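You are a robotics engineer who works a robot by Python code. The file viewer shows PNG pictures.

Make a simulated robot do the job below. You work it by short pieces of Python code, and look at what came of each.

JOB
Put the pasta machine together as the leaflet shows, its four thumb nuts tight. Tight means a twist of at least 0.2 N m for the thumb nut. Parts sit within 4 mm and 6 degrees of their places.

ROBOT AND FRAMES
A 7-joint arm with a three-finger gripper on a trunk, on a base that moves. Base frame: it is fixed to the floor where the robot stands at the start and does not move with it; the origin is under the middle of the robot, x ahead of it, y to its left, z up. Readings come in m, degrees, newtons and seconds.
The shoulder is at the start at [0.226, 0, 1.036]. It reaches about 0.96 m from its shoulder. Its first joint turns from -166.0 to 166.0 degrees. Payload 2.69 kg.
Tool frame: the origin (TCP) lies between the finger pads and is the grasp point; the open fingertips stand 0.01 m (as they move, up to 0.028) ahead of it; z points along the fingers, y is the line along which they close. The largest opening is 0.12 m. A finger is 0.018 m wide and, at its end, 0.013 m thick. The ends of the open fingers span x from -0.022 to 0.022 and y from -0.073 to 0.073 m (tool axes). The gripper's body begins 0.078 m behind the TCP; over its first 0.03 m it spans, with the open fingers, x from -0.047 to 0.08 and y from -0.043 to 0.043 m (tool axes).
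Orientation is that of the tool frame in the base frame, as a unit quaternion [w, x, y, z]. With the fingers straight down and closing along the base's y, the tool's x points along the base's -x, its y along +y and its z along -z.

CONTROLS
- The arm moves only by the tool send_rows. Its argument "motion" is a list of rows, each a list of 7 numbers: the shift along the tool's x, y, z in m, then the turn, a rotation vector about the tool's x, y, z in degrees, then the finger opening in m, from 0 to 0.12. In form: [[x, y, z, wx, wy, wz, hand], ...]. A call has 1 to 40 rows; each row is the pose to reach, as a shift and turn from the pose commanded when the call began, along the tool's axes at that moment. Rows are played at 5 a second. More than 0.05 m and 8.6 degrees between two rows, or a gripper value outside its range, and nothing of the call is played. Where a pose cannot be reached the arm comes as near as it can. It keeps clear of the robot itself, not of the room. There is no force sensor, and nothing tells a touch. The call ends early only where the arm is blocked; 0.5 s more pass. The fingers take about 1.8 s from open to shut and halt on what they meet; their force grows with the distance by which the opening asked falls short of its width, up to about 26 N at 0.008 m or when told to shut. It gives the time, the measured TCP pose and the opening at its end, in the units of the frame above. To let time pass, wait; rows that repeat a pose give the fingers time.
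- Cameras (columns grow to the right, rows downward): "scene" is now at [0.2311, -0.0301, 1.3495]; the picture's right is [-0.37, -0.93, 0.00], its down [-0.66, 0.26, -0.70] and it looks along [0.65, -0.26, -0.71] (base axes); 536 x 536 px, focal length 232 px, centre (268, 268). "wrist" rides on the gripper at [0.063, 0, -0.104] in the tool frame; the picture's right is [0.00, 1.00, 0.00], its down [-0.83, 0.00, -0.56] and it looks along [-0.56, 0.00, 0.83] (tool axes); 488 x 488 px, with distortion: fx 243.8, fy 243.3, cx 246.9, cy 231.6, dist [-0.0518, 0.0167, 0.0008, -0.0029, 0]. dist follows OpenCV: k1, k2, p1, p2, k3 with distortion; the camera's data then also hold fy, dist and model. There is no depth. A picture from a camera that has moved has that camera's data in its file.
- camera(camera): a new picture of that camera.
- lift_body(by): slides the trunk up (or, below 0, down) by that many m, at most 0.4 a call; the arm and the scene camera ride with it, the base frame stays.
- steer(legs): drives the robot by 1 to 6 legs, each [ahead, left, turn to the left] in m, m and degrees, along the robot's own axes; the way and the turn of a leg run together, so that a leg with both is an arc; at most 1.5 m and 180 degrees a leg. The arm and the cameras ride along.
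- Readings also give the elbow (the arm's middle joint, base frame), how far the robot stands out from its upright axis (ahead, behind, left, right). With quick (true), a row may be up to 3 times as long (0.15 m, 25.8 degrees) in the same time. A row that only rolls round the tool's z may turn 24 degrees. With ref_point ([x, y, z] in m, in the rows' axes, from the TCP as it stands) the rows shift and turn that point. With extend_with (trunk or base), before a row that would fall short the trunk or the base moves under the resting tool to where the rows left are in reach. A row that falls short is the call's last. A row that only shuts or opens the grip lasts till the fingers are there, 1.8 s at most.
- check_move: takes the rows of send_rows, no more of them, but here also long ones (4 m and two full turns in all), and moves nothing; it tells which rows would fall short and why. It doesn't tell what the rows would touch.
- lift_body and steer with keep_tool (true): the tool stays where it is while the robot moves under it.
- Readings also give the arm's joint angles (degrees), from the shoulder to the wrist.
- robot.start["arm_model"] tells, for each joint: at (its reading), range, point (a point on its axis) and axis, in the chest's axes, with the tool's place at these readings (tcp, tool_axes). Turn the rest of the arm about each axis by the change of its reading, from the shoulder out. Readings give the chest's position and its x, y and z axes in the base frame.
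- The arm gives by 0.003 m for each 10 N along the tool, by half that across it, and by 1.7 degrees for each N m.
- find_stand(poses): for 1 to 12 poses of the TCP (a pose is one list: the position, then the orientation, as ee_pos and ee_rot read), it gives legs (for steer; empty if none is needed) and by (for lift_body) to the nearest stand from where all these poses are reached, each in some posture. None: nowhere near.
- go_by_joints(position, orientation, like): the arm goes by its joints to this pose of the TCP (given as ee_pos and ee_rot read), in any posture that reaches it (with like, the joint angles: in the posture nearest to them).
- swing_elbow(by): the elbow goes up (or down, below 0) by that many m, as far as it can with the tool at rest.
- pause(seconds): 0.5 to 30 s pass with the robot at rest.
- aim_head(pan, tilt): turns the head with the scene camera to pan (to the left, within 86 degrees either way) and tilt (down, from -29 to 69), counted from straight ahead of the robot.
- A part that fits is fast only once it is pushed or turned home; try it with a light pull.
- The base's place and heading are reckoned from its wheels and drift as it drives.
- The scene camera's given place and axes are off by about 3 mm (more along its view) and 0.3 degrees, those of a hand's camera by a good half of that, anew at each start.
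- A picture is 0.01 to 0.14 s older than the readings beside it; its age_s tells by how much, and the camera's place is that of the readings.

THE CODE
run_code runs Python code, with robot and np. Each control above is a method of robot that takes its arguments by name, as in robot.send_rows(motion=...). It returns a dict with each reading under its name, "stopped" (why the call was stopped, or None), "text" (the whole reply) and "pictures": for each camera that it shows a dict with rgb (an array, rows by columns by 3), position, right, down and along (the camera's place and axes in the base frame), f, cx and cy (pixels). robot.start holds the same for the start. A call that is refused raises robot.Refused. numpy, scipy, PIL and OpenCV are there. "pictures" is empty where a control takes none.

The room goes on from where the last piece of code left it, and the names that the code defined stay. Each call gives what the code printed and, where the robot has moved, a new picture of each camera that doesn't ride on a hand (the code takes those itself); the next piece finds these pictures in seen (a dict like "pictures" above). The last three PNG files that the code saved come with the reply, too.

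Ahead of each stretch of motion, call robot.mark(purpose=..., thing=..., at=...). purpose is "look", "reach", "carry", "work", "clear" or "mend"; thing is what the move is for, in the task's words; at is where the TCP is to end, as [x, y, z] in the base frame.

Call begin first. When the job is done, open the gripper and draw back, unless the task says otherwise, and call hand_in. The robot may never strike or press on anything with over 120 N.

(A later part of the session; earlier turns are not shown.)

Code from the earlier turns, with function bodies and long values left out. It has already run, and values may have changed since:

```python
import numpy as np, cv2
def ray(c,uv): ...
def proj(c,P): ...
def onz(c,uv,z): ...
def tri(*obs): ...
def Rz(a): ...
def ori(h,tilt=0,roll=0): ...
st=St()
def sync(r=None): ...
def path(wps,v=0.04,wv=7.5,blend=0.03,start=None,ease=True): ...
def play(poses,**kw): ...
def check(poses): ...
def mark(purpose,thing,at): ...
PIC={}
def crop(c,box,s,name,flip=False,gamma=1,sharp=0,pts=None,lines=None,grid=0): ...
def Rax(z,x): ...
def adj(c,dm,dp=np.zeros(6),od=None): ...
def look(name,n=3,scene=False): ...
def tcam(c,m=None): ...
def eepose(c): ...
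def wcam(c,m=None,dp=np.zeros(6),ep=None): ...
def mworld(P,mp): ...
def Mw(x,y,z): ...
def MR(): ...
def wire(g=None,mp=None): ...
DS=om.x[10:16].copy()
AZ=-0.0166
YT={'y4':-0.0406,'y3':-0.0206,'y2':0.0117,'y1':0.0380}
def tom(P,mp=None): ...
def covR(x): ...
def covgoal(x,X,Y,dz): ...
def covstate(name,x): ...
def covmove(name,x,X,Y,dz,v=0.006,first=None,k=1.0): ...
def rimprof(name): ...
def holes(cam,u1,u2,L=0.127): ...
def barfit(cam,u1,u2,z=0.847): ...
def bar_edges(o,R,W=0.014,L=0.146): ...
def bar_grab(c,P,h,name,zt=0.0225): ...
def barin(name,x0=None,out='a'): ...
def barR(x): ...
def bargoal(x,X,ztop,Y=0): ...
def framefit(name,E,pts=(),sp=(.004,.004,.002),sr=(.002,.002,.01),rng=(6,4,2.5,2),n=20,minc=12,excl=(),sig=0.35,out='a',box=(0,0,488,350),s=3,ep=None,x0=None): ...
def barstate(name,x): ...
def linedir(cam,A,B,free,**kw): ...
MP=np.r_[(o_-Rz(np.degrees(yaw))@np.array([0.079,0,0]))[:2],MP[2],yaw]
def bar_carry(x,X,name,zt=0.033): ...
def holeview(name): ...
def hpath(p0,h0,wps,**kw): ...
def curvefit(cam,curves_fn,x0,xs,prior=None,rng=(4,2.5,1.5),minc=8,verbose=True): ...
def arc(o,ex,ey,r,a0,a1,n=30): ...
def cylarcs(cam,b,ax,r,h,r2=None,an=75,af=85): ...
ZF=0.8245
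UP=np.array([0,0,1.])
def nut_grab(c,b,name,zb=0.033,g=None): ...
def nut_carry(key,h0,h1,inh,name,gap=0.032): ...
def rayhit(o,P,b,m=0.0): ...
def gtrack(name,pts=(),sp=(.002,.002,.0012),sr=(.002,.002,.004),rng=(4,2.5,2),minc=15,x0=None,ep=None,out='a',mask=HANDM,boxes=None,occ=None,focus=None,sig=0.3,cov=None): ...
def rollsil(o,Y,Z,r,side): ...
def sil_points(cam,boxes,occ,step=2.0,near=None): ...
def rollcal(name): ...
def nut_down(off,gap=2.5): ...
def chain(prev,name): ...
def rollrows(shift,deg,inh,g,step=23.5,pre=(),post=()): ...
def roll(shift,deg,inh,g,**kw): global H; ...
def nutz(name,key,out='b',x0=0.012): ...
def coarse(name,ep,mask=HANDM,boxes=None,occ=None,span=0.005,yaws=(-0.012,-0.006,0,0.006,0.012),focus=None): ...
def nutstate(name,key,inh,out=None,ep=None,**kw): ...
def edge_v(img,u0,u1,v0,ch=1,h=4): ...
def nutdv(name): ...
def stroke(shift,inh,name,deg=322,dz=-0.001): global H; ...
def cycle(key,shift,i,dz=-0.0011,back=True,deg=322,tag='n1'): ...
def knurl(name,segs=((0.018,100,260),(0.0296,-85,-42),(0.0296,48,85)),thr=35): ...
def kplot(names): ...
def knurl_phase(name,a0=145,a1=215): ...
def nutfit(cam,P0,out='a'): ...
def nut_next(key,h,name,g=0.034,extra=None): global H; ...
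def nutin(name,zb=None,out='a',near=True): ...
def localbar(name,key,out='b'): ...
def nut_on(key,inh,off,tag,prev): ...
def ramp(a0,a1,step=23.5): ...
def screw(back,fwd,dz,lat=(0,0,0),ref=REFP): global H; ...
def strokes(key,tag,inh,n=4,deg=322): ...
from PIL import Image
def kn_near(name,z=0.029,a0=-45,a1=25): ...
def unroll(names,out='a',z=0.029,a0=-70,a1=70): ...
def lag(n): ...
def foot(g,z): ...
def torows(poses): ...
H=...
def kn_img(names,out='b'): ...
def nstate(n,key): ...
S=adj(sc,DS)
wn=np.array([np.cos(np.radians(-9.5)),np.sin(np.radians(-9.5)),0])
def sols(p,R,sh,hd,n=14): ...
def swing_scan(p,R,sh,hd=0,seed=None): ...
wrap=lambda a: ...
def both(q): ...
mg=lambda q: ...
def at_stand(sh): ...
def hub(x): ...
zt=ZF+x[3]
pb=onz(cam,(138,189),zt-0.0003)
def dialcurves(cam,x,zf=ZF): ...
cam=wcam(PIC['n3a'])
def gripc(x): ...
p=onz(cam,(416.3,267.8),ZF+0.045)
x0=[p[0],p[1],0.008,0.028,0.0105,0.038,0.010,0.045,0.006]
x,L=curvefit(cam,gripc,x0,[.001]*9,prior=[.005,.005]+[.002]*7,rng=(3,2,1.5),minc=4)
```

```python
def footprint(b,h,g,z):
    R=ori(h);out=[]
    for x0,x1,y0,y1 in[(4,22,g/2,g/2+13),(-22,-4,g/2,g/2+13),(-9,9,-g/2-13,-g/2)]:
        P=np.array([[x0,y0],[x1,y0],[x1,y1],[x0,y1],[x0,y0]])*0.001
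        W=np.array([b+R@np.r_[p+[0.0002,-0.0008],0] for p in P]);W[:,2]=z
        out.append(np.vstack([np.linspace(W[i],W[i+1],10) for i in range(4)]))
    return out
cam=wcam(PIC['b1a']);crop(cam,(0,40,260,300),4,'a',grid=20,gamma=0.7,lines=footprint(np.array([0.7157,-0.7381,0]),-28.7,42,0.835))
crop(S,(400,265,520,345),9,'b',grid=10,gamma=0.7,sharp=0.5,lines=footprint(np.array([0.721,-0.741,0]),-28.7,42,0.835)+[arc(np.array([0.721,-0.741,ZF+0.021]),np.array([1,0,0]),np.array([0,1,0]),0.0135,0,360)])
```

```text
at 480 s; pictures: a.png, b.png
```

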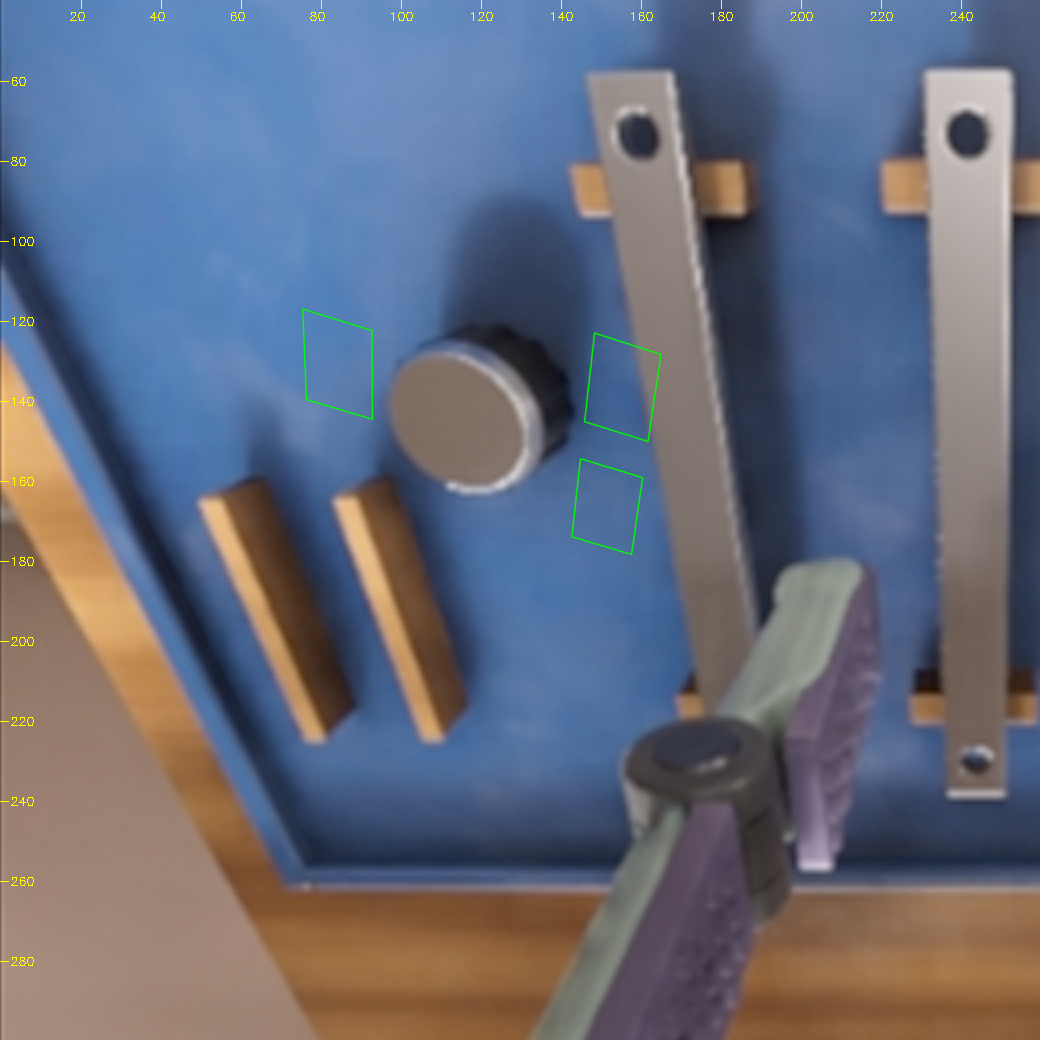

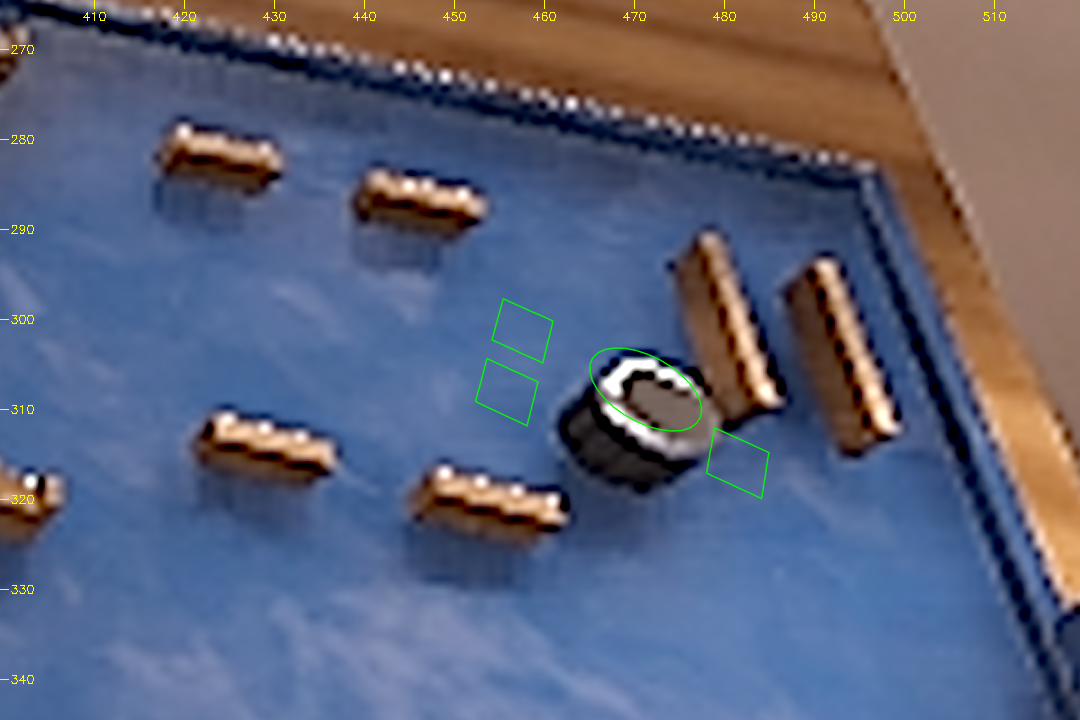

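```python
p0=st.p.copy();mark('clear','thumb nut',p0+[0,0,0.04]);r=play([(st.p,st.R,0.033)])
DP=np.array([0.7185,-0.7415,ZF]);tgt=np.r_[DP[:2],0.890];h=-28.7;g=0.043
mark('reach','dial',np.r_[DP[:2],0.860])
ps=hpath(p0,H,[(p0+[0,0,0.042],H,0.033,0.018),(np.array([0.69,-0.10,1.02]),H+(h-H)*0.3,g,0.045),(tgt+[-0.005,0.03,0.05],h,g,0.048),(tgt,h,g,0.02)],blend=0.028,wv=8.2);print(len(ps))
r=check(ps)
if 'every row is in reach' in r['text']:
    r=play(ps+ps[-1:]);H=h;c=look('d1');cam=wcam(c)
    crop(cam,(170,100,330,260),6,'a',grid=10,gamma=0.6,sharp=0.5,lines=dialcurves(cam,[*DP[:2],0.015,0.016,0.0142,0.021,0.0133]))
```

```text
t 480.5 stopped None pos [0.7264 0.1632 0.9724] err mm [ 0.2  2.2 -2.3] rot err [-0.22 -0.05  0.13] w 0.0332 q [-85.0, 101.7, 79.0, 71.5, -98.2, -104.1, 165.7] elbow [0.392, 0.0591, 1.1163]
25
every row is in reach
t 486.0 stopped None pos [ 0.7164 -0.7412  0.889 ] err mm [-2.1  0.3 -1. ] rot err [-0.22  0.06 -0.01] w 0.0434 q [10.0, 102.9, 92.6, 78.6, -103.1, -90.0, -59.4] elbow [0.6708, -0.3818, 1.1171]
d1 cam-in-cmd [ 1.5 -0.7  1. ] [ 0.7 -0.3 -6.5] cam-in-read [-0.6 -0.3 -0.1] [-3.2  0.6 -6.7]
at 486 s; pictures: scene, a.png
```

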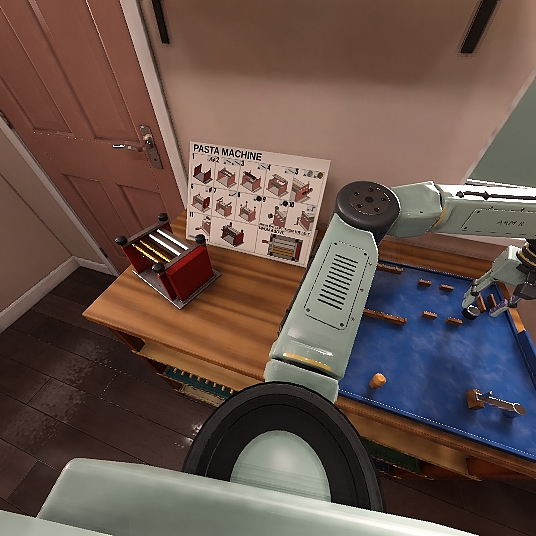

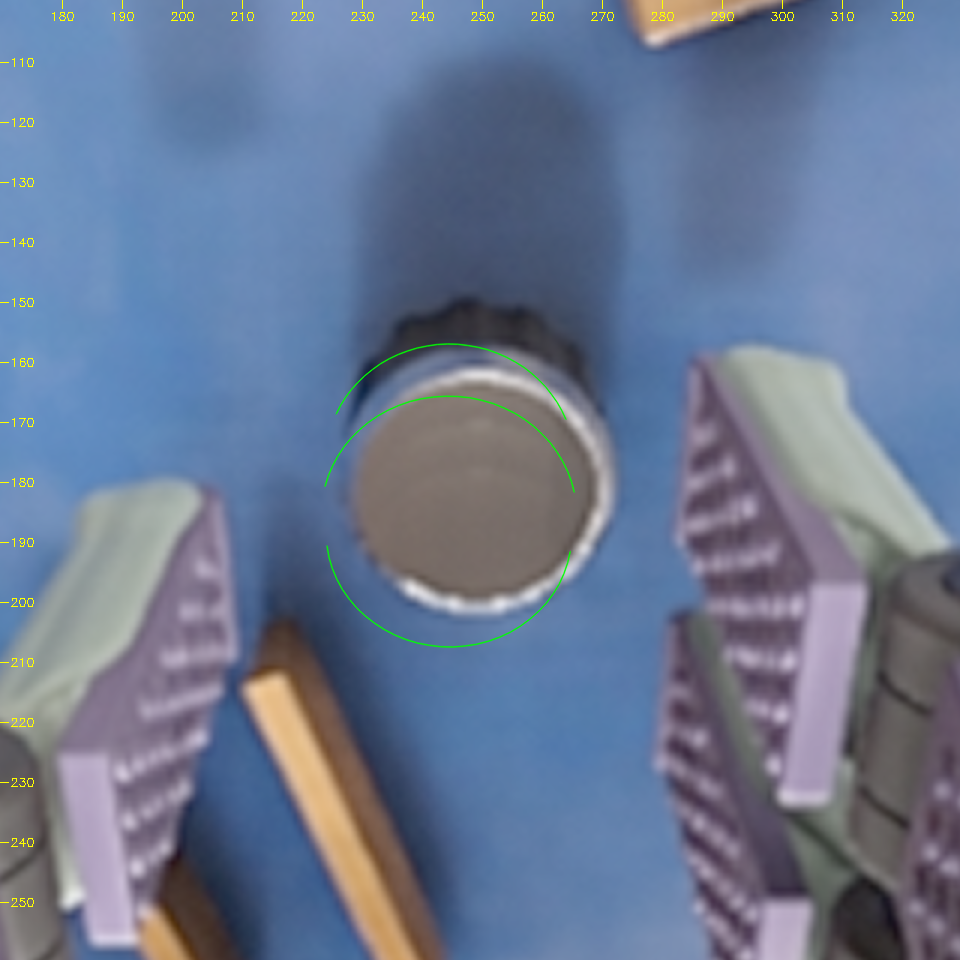

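```python
p=onz(cam,(249,181.5),ZF+0.021);print(p)
x,L=curvefit(cam,lambda x:dialcurves(cam,x),[p[0],p[1],0.015,0.016,0.0142,0.021,0.0135],[.001]*7,prior=[.005,.005,.0005,.001,.0005,.001,.0005],rng=(2.5,2,1.5));print(x)
DB=np.r_[x[:2],ZF];ep=eepose(c);print('in tool',(DB-ep[0])@ep[1]*1000)
crop(cam,(190,120,310,240),8,'a',grid=10,gamma=0.6,sharp=0.5,lines=L+footprint(DB,-28.7,43,0.838))
```

```text
[ 0.7152 -0.7363  0.8455]
pts 83 of 90 med 0.31 [0.02, -0.02, -0.05]
[ 0.7149 -0.7365  0.0146  0.0157  0.0138  0.0203  0.0133]
in tool [ 3.8842  2.9496 64.592 ]
at 486 s; pictures: a.png
```

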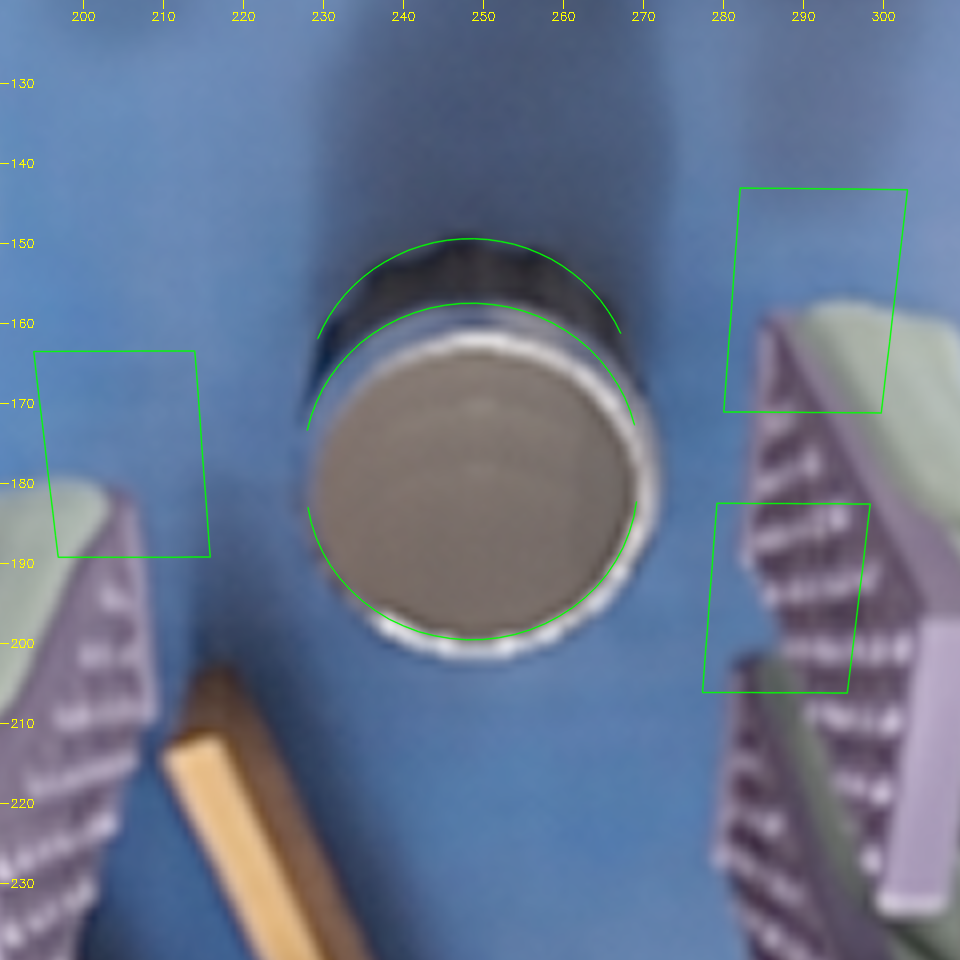

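```python
c=nut_grab(c,DB,'d2',zb=0.035,g=0.038);ep=eepose(c);zb=ep[0][2]-ZF;print(zb)
def dial_in(name,zb,out='a'):
    tc=tcam(PIC[name])
    def fn(x):
        b=np.array([x[0],x[1],x[2]]);e=np.array([1.,0,0]);g=np.array([0,1.,0])
        return [arc(b,e,g,0.0146,-45,45),arc(b-UP*0.0157,e,g,0.0138,-55,55),arc(b-UP*0.0203,-e,g,0.0133,-60,60)]
    x,L=curvefit(tc,fn,[0,0.0008,zb],[.001]*3,prior=[.003,.001,.0005],rng=(3,2,1.5));print('dial base in tool',x*1000)
    if out: crop(tc,(200,150,290,245),9,out,grid=10,gamma=0.6,sharp=0.5,lines=L)
    return x
DI=dial_in('d2',zb)
```

```text
move [ 4.0842  2.1496 29.592 ]
t 488.0 stopped None pos [ 0.7155 -0.7368  0.8591] err mm [-0.4  0.9 -1.3] rot err [-0.25 -0.05 -0.01] w 0.0285 q [9.1, 101.1, 94.6, 81.1, -101.6, -87.1, -60.5] elbow [0.6766, -0.3769, 1.1059]
d2 cam-in-cmd [ 0.4 -0.4  3.2] [ 0.9 -0.3 -4.8] cam-in-read [-0.7 -1.3  1.7] [-2.4  2.6 -5. ]
0.03378186130449534
pts 86 of 90 med 0.34 [0.18, -0.11, 0.19]
dial base in tool [-0.5447  0.4603 34.1792]
at 488 s; pictures: scene, a.png
```

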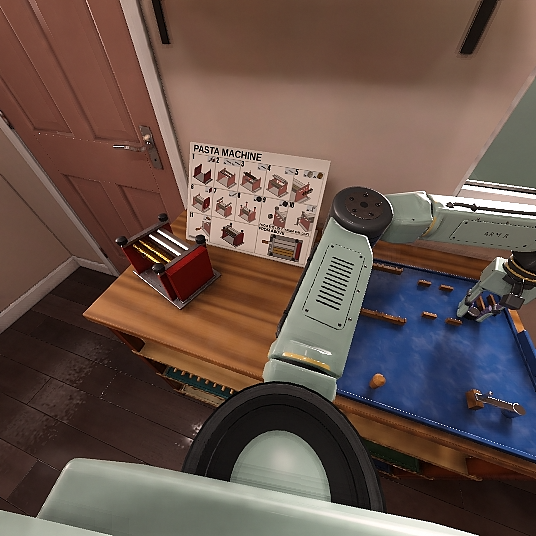

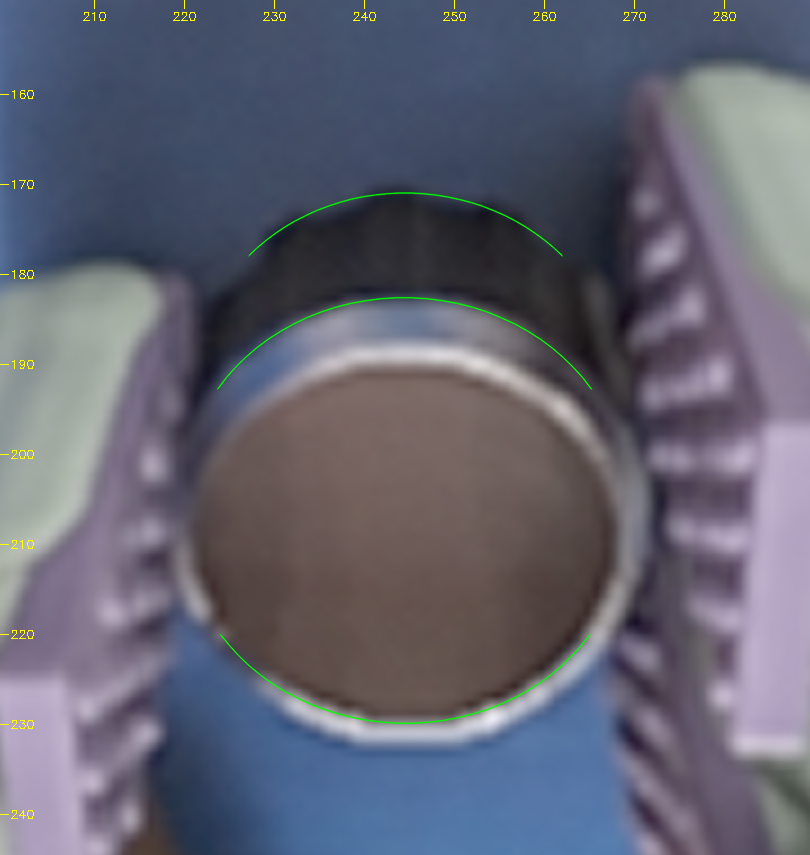

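```python
cam=PIC['n4c']['cam']
for uv in [(410,298),(487,243)]: print('cabinet foot',onz(cam,uv,0))
tiles=[]
for n in ['n4c','n4t5','n4t2','n3s3']:
    cam=wcam(PIC[n]);ring=[arc(np.array([0.214,0.437,0]),np.array([1,0,0]),np.array([0,1,0]),0.31,0,360,60)]
    tiles.append(crop(cam,(0,0,488,350),1.5,None,gamma=0.6,lines=[l for l in ring if (((l-cam['position'])@cam['along'])>0.3).all()]))
Image.fromarray(np.vstack([np.hstack(tiles[:2]),np.hstack(tiles[2:])])).save('a.png')
o,d=ray(S,(165,42));print('bracket end',o+d*(1.075-wn@o)/(wn@d))
```

```text
cabinet foot [-0.7455  0.9314  0.    ]
cabinet foot [-0.8633  0.3925  0.    ]
bracket end [1.106  0.0957 1.2909]
at 488 s; pictures: a.png
```

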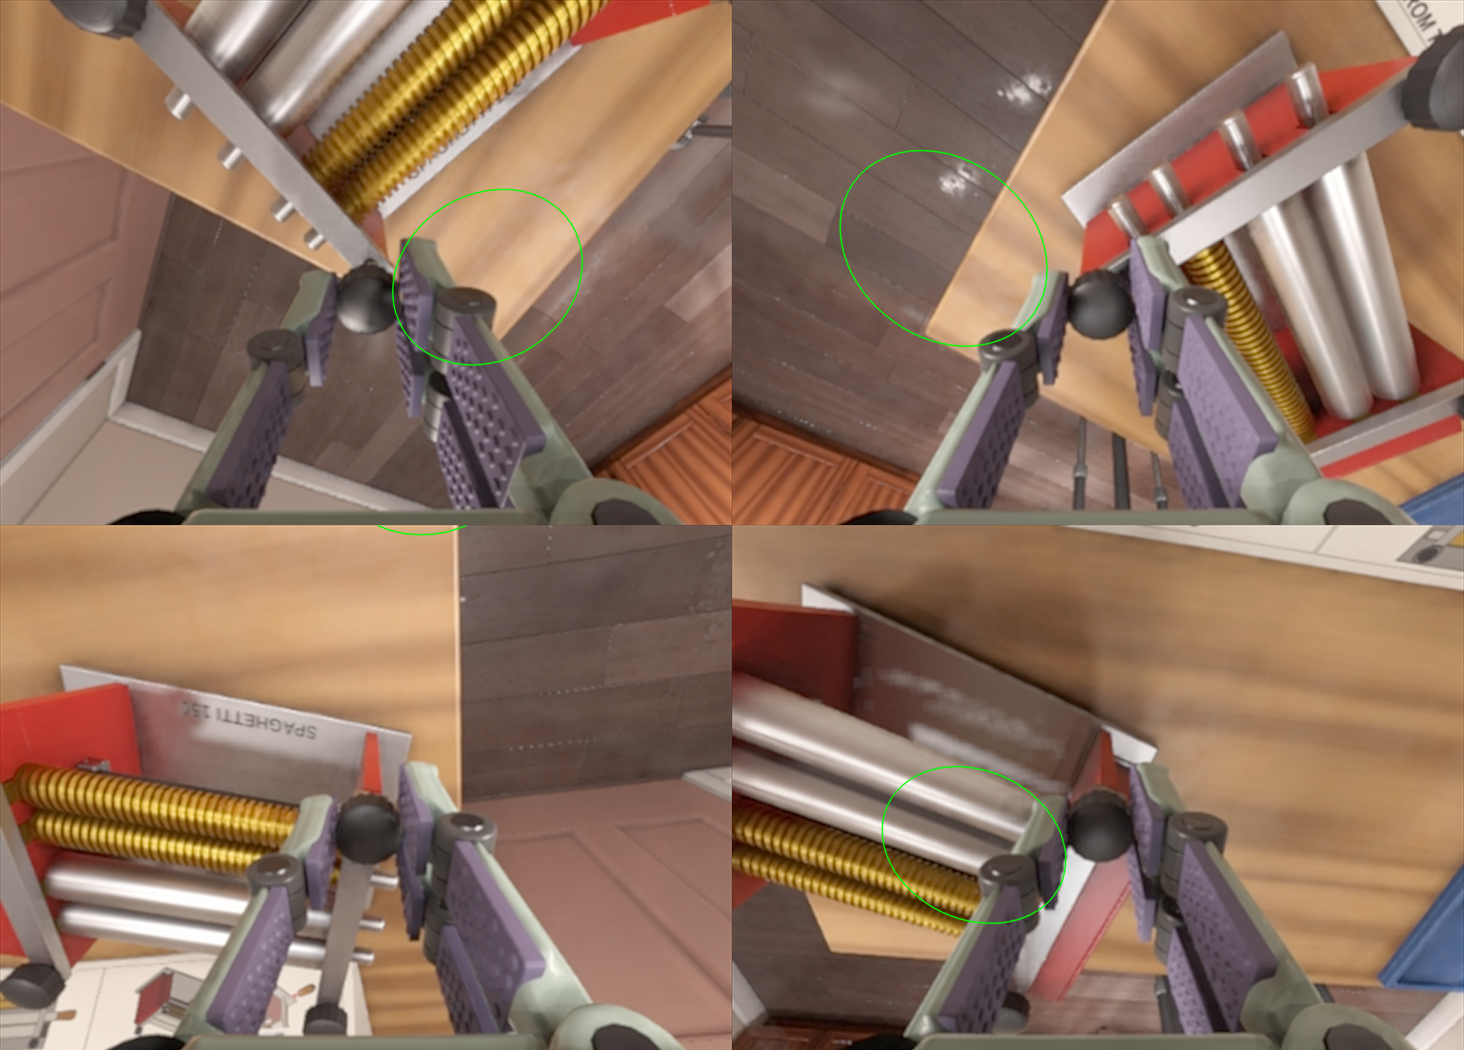

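```python
mark('carry','dial',Mw(-0.118,0.038,AZ))
p0=st.p.copy();pc=np.array([0.672,-0.515,1.02])
ps=path([(p0+[0,0,0.035],None,None,0.015),(p0*0.6+pc*0.4+[0,0,0.04],None,None,0.04),(pc,None,None,0.04)],blend=0.03);print(len(ps))
r=check(ps)
if 'every row is in reach' in r['text']:
    r=play(ps);o0=np.array(r['robot x, y, heading'])
    r=robot.steer(legs=[[0.112,0.712,0]]);print(r['text']);st.last=r;sync(r);st.R=ori(H+r['robot x, y, heading'][2]-o0[2])
    c=look('d3',scene=True);DI2=dial_in('d3',DI[2],None)
    crop(wcam(c),(0,0,488,350),3,'a',grid=20,gamma=0.8,lines=wire())
```

```text
10
every row is in reach
t 490.5 stopped None pos [ 0.6708 -0.5127  1.0188] err mm [-1.2  2.3 -1.2] rot err [-0.25 -0.05 -0.01] w 0.0285 q [-28.6, 112.2, 70.3, 111.9, -118.2, -98.4, -60.4] elbow [0.6337, -0.1614, 1.1832]
time: 496.5
ee_pos: [0.7798, 0.2276, 1.0182]
ee_rot: [0.001, 0.241, 0.971, -0.001]
gripper_width: 0.0285
joint angles: [-28.6, 112.2, 70.3, 111.9, -118.1, -98.4, -60.4]
elbow: [0.7363, 0.5799, 1.1848]
trunk travel left (down, up): [-0.614, -0.001]
robot x, y, heading: [0.2111, 0.4421, 1.0]
stands out: [0.625, 0.306, 0.306, 0.306]
chest position: [0.3357, 0.4445, 1.0373]
chest axes: [[0.9998, 0.0182, -0.0004], [-0.0182, 0.9998, 0.0], [0.0004, 0.0, 1.0]]
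head pan, tilt: [8.0, 47.9]
d3 cam-in-cmd [-0.1 -1.2  1.5] [ 2.6 -1.7 -4.8] cam-in-read [-0.4 -1.3  1.3] [ 1.1  0.8 -4.4]
pts 82 of 90 med 0.36 [0.13, 0.19, -0.32]
dial base in tool [ 0.0868  0.5728 32.2967]
at 497 s; pictures: scene, a.png
```

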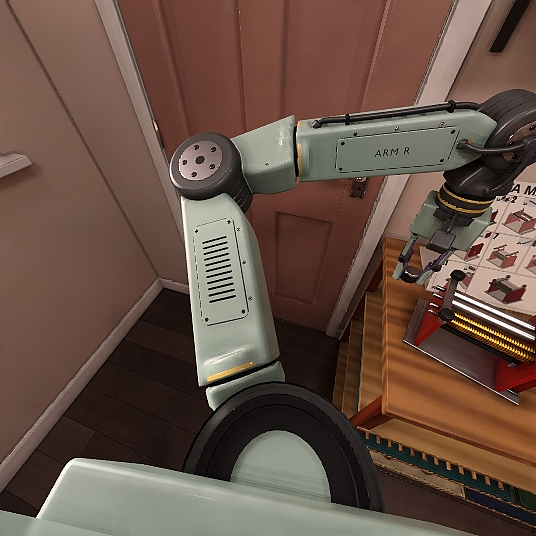

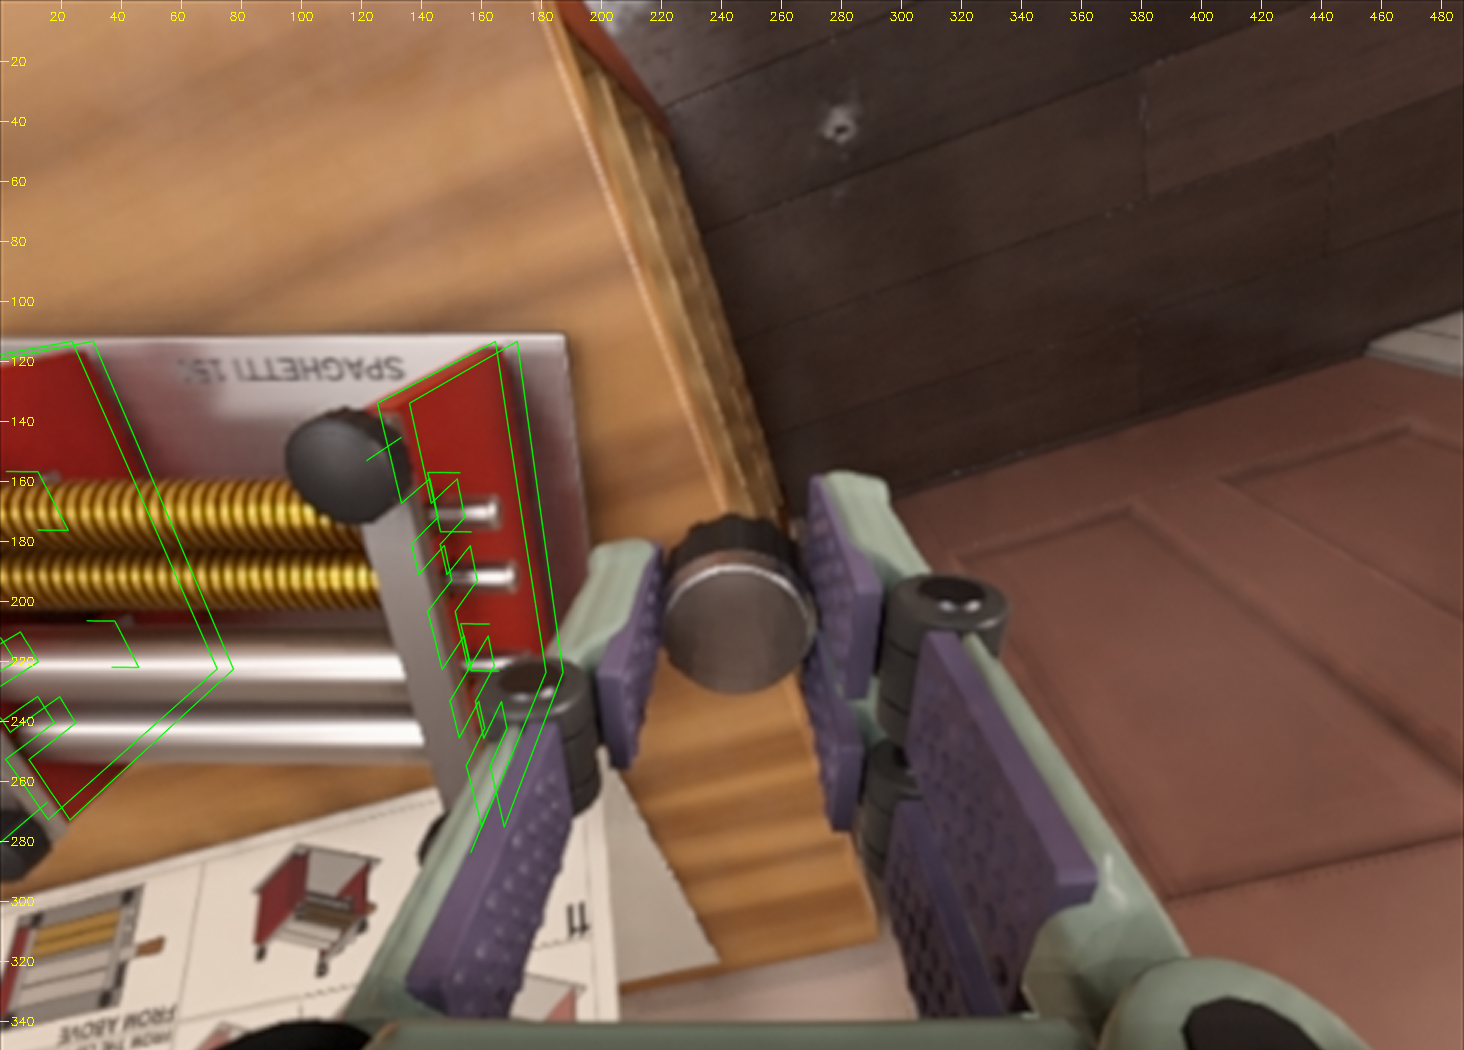

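```python
def reloc(name,span=0.008,out='a',**kw):
    global MP
    ep=eepose(PIC[name]);x0=coarse(name,ep,span=span,yaws=(-0.018,-0.012,-0.006,0,0.006,0.012,0.018),**{k:v for k,v in kw.items() if k in('mask','boxes','occ')});print('coarse',x0*1000)
    pm,Rm=gtrack(name,sp=(.02,.02,.002),sr=(.002,.002,.02),x0=x0,ep=ep,out=out,rng=(3,2,1.5),**kw)
    old=MP.copy();p,R=ep;Q=R@Rm.T;yaw=np.arctan2(Q[1,0],Q[0,0]);o_=p-Rz(np.degrees(yaw))@pm
    MP=np.array([o_[0],o_[1],MP[2],yaw]);print('MP',MP[:3],np.degrees(yaw),'shift',(MP-old)*1000,'dz',(o_[2]-MP[2])*1000,'tool in frame',pm*1000)
MPA=MP.copy();reloc('d3')
S2=adj(PIC['d3_s'],DS);crop(S2,(300,120,420,240),7,'b',grid=10,gamma=0.7)
```

```text
coarse [ 1.   6.  -0.5  0.   0.  -6. ]
d3 n 525 med 0.26 pts  dx [ 1.5  5.8 -1.1 -2.2 -0.7 -8.4] sd [0.3 0.2 0.3 1.1 1.2 1.1]
MP [0.7437 0.0545 0.932 ] -118.2515287081981 shift [-0.0062 -6.0883  0.      8.3909] dz 1.123350828854175 tool in frame [-169.5878  -50.0388   84.4935]
at 497 s; pictures: a.png, b.png
```

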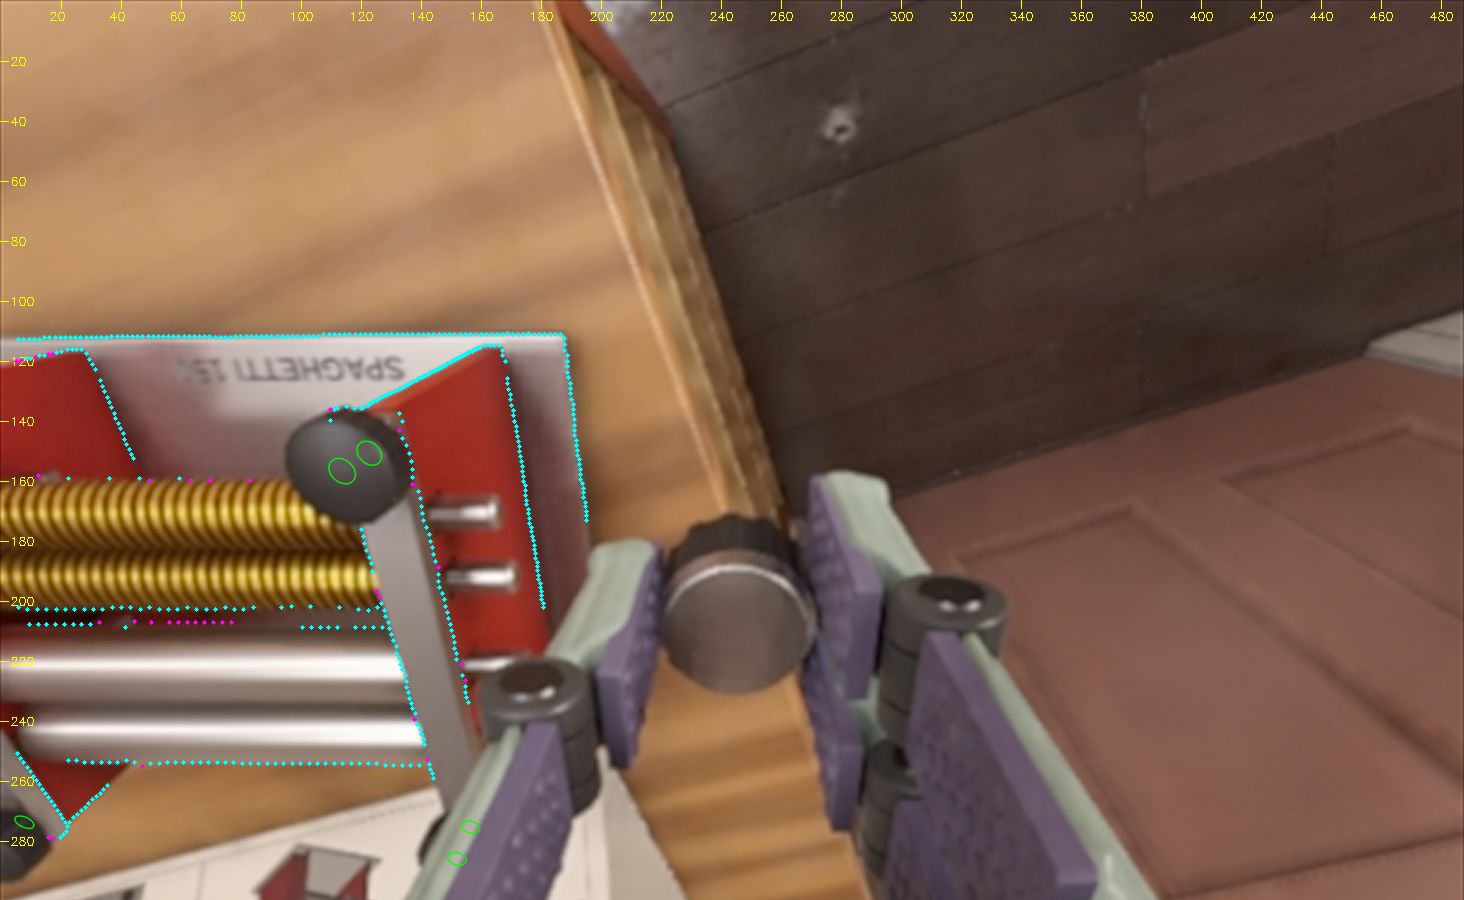

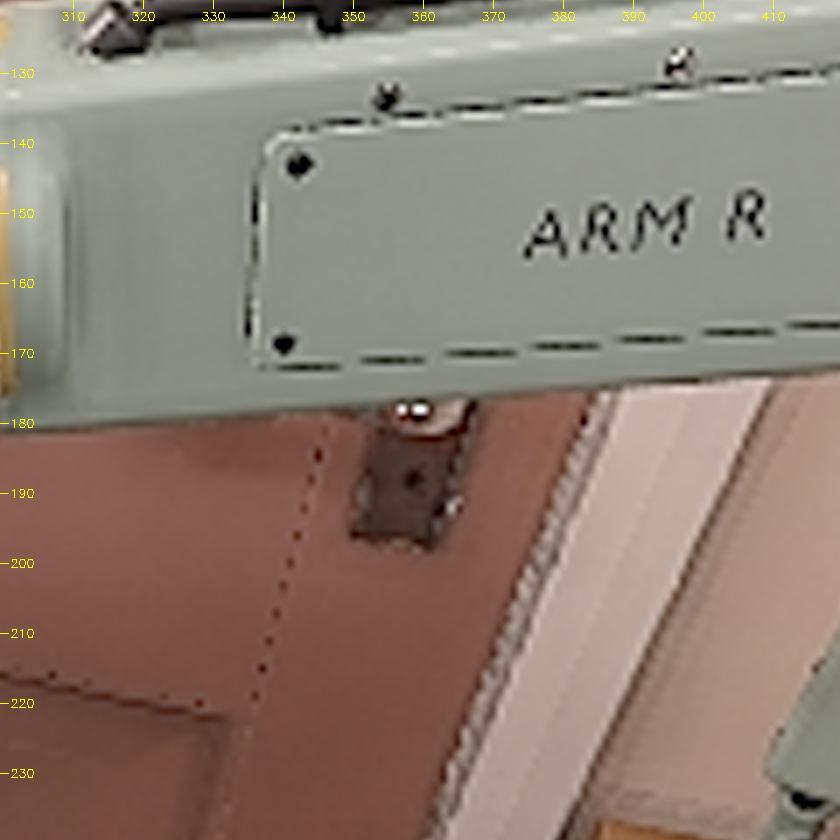

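```python
P,e=tri((S,(157.5,168)),(S2,(355.5,197)));print('plate foot',P,e,wn@P);wd=wn@P
for uv,off in [((113,146),0.06),((143,148),0.06)]:
    o,d=ray(S,uv);print('handle',o+d*((wd-off)-wn@o)/(wn@d))
def axle_curves(cam,mp,Y,Z,Xt,r=0.005,X0=-0.088,tip=True):
    Q=Rz(np.degrees(mp[3]));o=(cam['position']-mp[:3])@Q;d=np.array([0,Y-o[1],Z-o[2]]);D=np.linalg.norm(d);d/=D;g=np.array([0,-d[2],d[1]]);s=r/D
    out=[]
    for sg in(1,-1):
        off=r*(sg*g*np.sqrt(1-s*s)-d*s);out.append(np.linspace([Xt+0.002,Y,Z],[X0,Y,Z],12)+off)
    if tip: out.append(arc(np.array([Xt,Y,Z]),d if o[0]<Xt else -d,g,r-0.0004,-50,50,10))
    return [mworld(l,mp) for l in out]
tiles=[]
for n,X0 in [('n4c',-0.095),('n4d',-0.095),('n4s0',-0.088),('n4t0',-0.088),('n4t5',-0.088),('n4s2',-0.088)]:
    cam=PIC[n]['cam'];LL=[];res=[]
    for k in('y1','y2'):
        x,L=curvefit(cam,lambda x:axle_curves(cam,MPA,x[0],x[1],x[2],X0=X0),[YT[k],AZ,-0.102],[.001]*3,prior=[.002,.0001,.003],rng=(4,2.5,1.5),verbose=False);LL+=L;res.append(np.round(x*1000,2))
    print(n,res,np.round(tom(cam['position'],MPA)*1000))
    u=proj(cam,mworld([-0.097,0.025,AZ],MPA))[0];tiles.append(crop(cam,(u[0]-48,u[1]-45,u[0]+48,u[1]+45),5,None,gamma=0.7,sharp=0.5,lines=LL)[:445,:475])
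Image.fromarray(np.vstack([np.hstack(tiles[:3]),np.hstack(tiles[3:])])).save('a.png')
```

```text
plate foot [1.1601 0.279  0.9313] [1.0, 1.0] 1.0981679108542914
handle [1.1183 0.3927 1.0213]
handle [1.0966 0.263  1.0298]
n4c [array([  39.88,  -16.6 , -100.19]), array([  12.27,  -16.61, -100.73])] [-38. -17. 169.]
n4d [array([ 39.26, -16.61, -99.74]), array([  11.74,  -16.6 , -100.27])] [-36. -18. 158.]
n4s0 [array([  38.46,  -16.6 , -100.25]), array([  11.56,  -16.6 , -100.52])] [-133.  -30.  149.]
n4t0 [array([  38.5 ,  -16.6 , -100.11]), array([  11.64,  -16.6 , -100.54])] [-135.  -29.  141.]
n4t5 [array([  38.52,  -16.6 , -100.18]), array([  11.71,  -16.6 , -100.6 ])] [-132.  -26.  141.]
n4s2 [array([  38.51,  -16.59, -100.28]), array([  11.63,  -16.6 , -100.45])] [-134.  -29.  143.]
at 497 s; pictures: a.png
```

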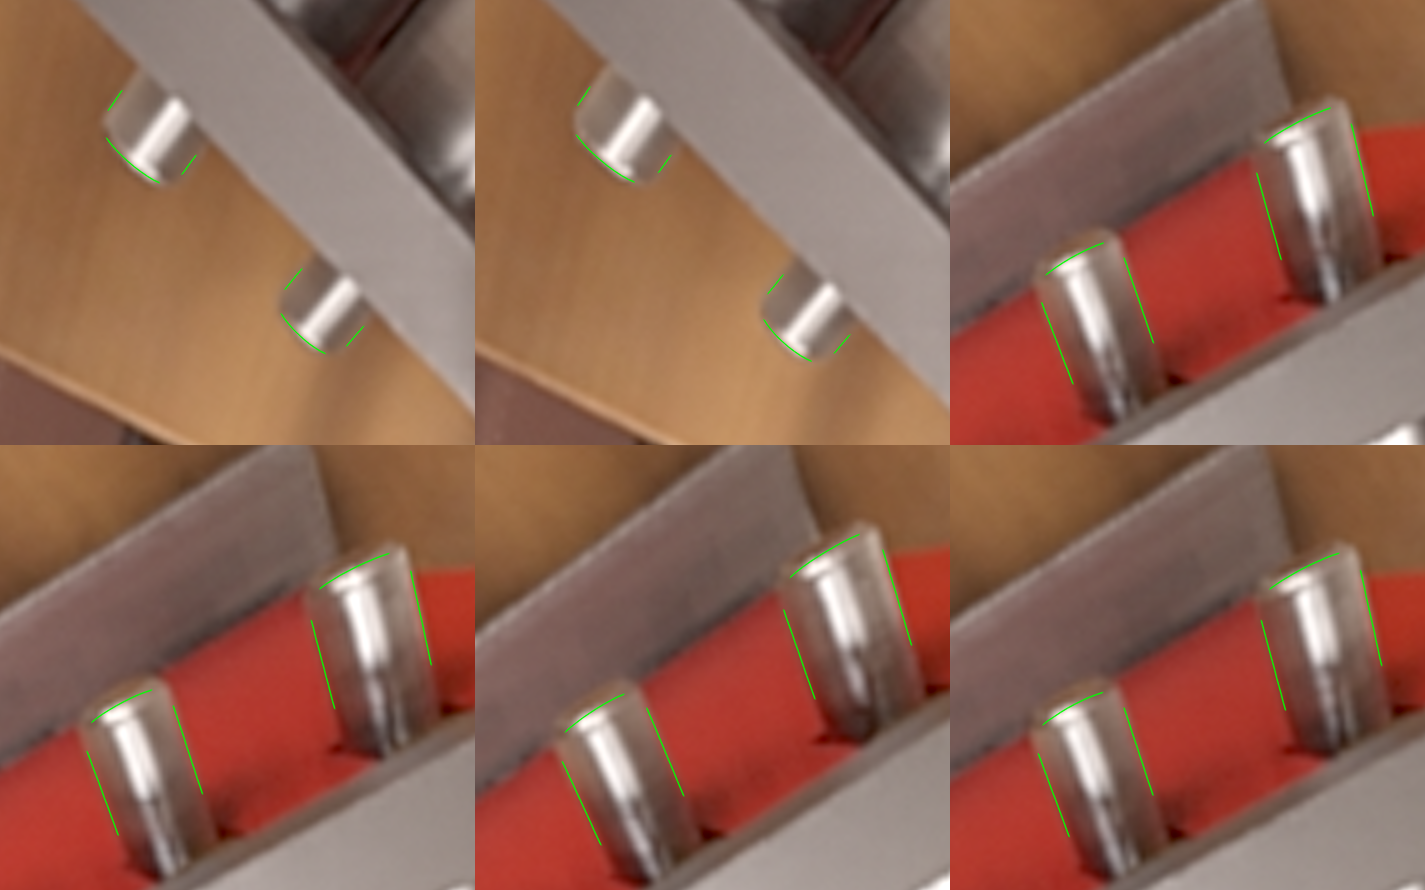

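```python
Xm=MR()[:,0];Ym=MR()[:,1];RD=Rax(Xm,-Ym);Y1=0.0385;Y2=0.0116
DI=np.array([-0.0005,0.0006,0.034])
tg=Mw(-0.1355,Y1,AZ+0.003)-RD@DI
mark('carry','dial',Mw(-0.0835,Y1,AZ)-RD@DI)
ps=path([(tg,RD,None,0.03)],wv=6.5);print(len(ps))
r=check(ps)
if 'every row is in reach' in r['text']:
    r=play(ps+ps[-1:]*2);c=look('d4',scene=True)
    cam=wcam(c);crop(cam,(0,0,488,350),3,'a',grid=20,gamma=0.7,lines=wire()+axle_curves(cam,MP,Y1,AZ,-0.1005,X0=-0.083)+axle_curves(cam,MP,Y2,AZ,-0.1005,X0=-0.083))
```

```text
15
every row is in reach
t 500.6 stopped None pos [0.8583 0.1857 0.9213] err mm [ 0.9 -0.1  2.3] rot err [ 0.1  -0.28  0.02] w 0.0285 q [-35.8, 51.5, 66.7, 92.3, -135.6, -79.1, -19.9] elbow [0.6871, 0.5927, 0.8232]
d4 cam-in-cmd [-1.6 -1.7 -1.4] [-4.1  2.2 -2.4] cam-in-read [-0.8  0.8 -1.1] [-0.3  2.6 -5.8]
at 501 s; pictures: scene, a.png
```

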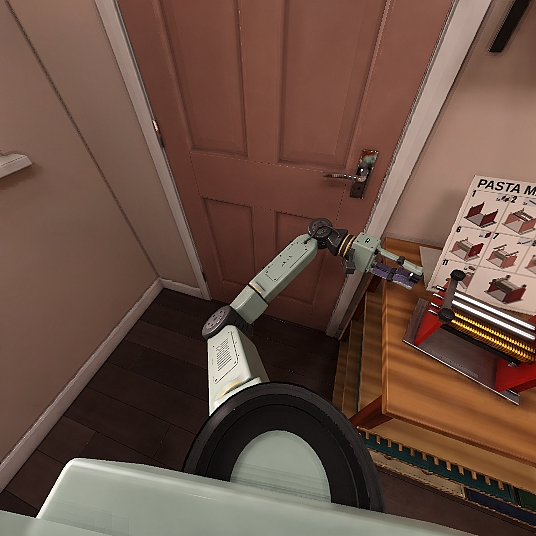

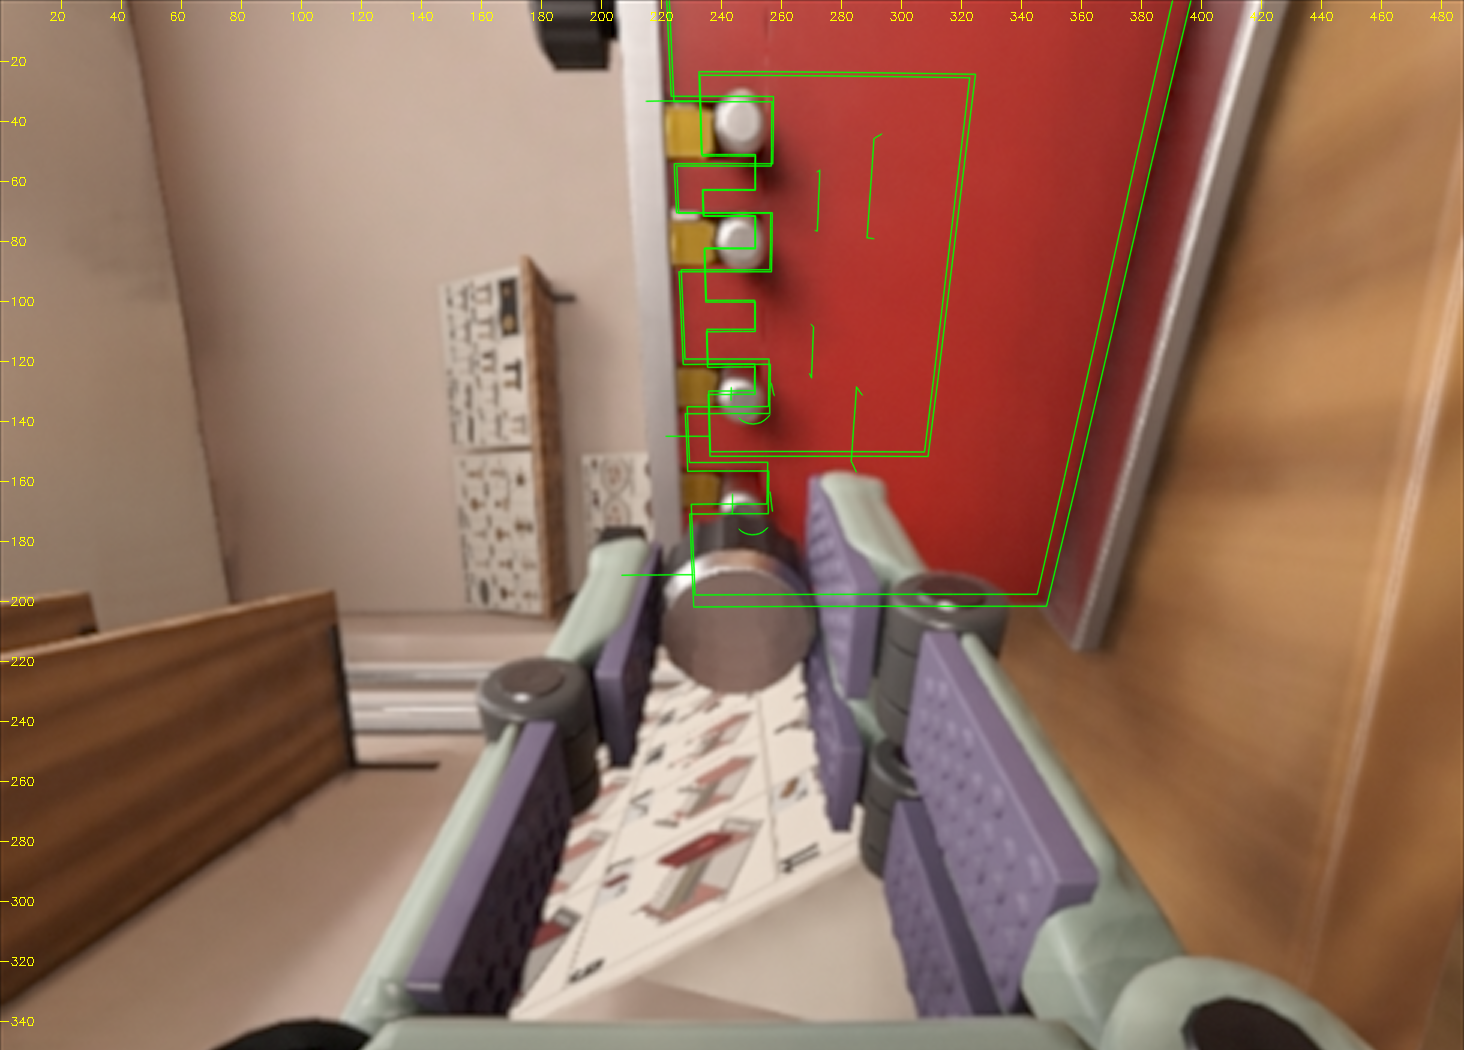

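```python
AX_={}
for k in('y1','y2','y3','y4'):
    res=[]
    for n in ['n4s0','n4s1','n4s2','n4s3','n4t0','n4t1','n4t5']:
        cam_=PIC[n]['cam']
        x,L=curvefit(cam_,lambda x:axle_curves(cam_,MPA,x[0],x[1],x[2],X0=-0.09),[YT[k],AZ,-0.101],[.001]*3,prior=[.002,.0001,.003],rng=(4,2.5,1.5),verbose=False);res.append(x*1000)
    print(k,np.round(np.median(res,0),2),np.round(np.std(res,0),2));AX_[k]=np.median(res,0)*.001
a=crop(cam,(205,15,285,115),10,None,grid=10,gamma=0.8,sharp=0.5);b_=crop(cam,(205,110,285,210),10,None,grid=10,gamma=0.8,sharp=0.5)
Image.fromarray(np.hstack([a,b_])).save('a.png')
pm,Rm=gtrack('d4',x0=coarse('d4',eepose(c)),rng=(3,2,1.5),sp=(.004,.004,.004),out='b');print(pm*1000,(pm+Rm@DI)*1000)
```

```text
y1 [  38.5   -16.6  -100.25] [0.06 0.   0.07]
y2 [  11.64  -16.6  -100.6 ] [0.07 0.   0.1 ]
y3 [ -19.6  -16.6 -100.9] [0.06 0.   0.2 ]
y4 [-40.04 -16.6  -99.32] [0.07 0.   0.09]
code158:4: RuntimeWarning: invalid value encountered in arccos
  d=np.array([o[1]-Y,o[2]-Z]);D=np.linalg.norm(d);a=np.arccos(r/D);b=np.arctan2(d[1],d[0])-side*a;return Y+r*np.cos(b),Z+r*np.sin(b)
d4 n 213 med 0.57 pts  dx [ 0.  -1.  -2.4  1.3 -0.7  5.7] sd [0.5 0.5 0.2 1.9 1.7 3.1]
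[-169.51     39.6137  -14.1429] [-135.5167   40.2894  -14.9239]
at 501 s; pictures: a.png, b.png
```

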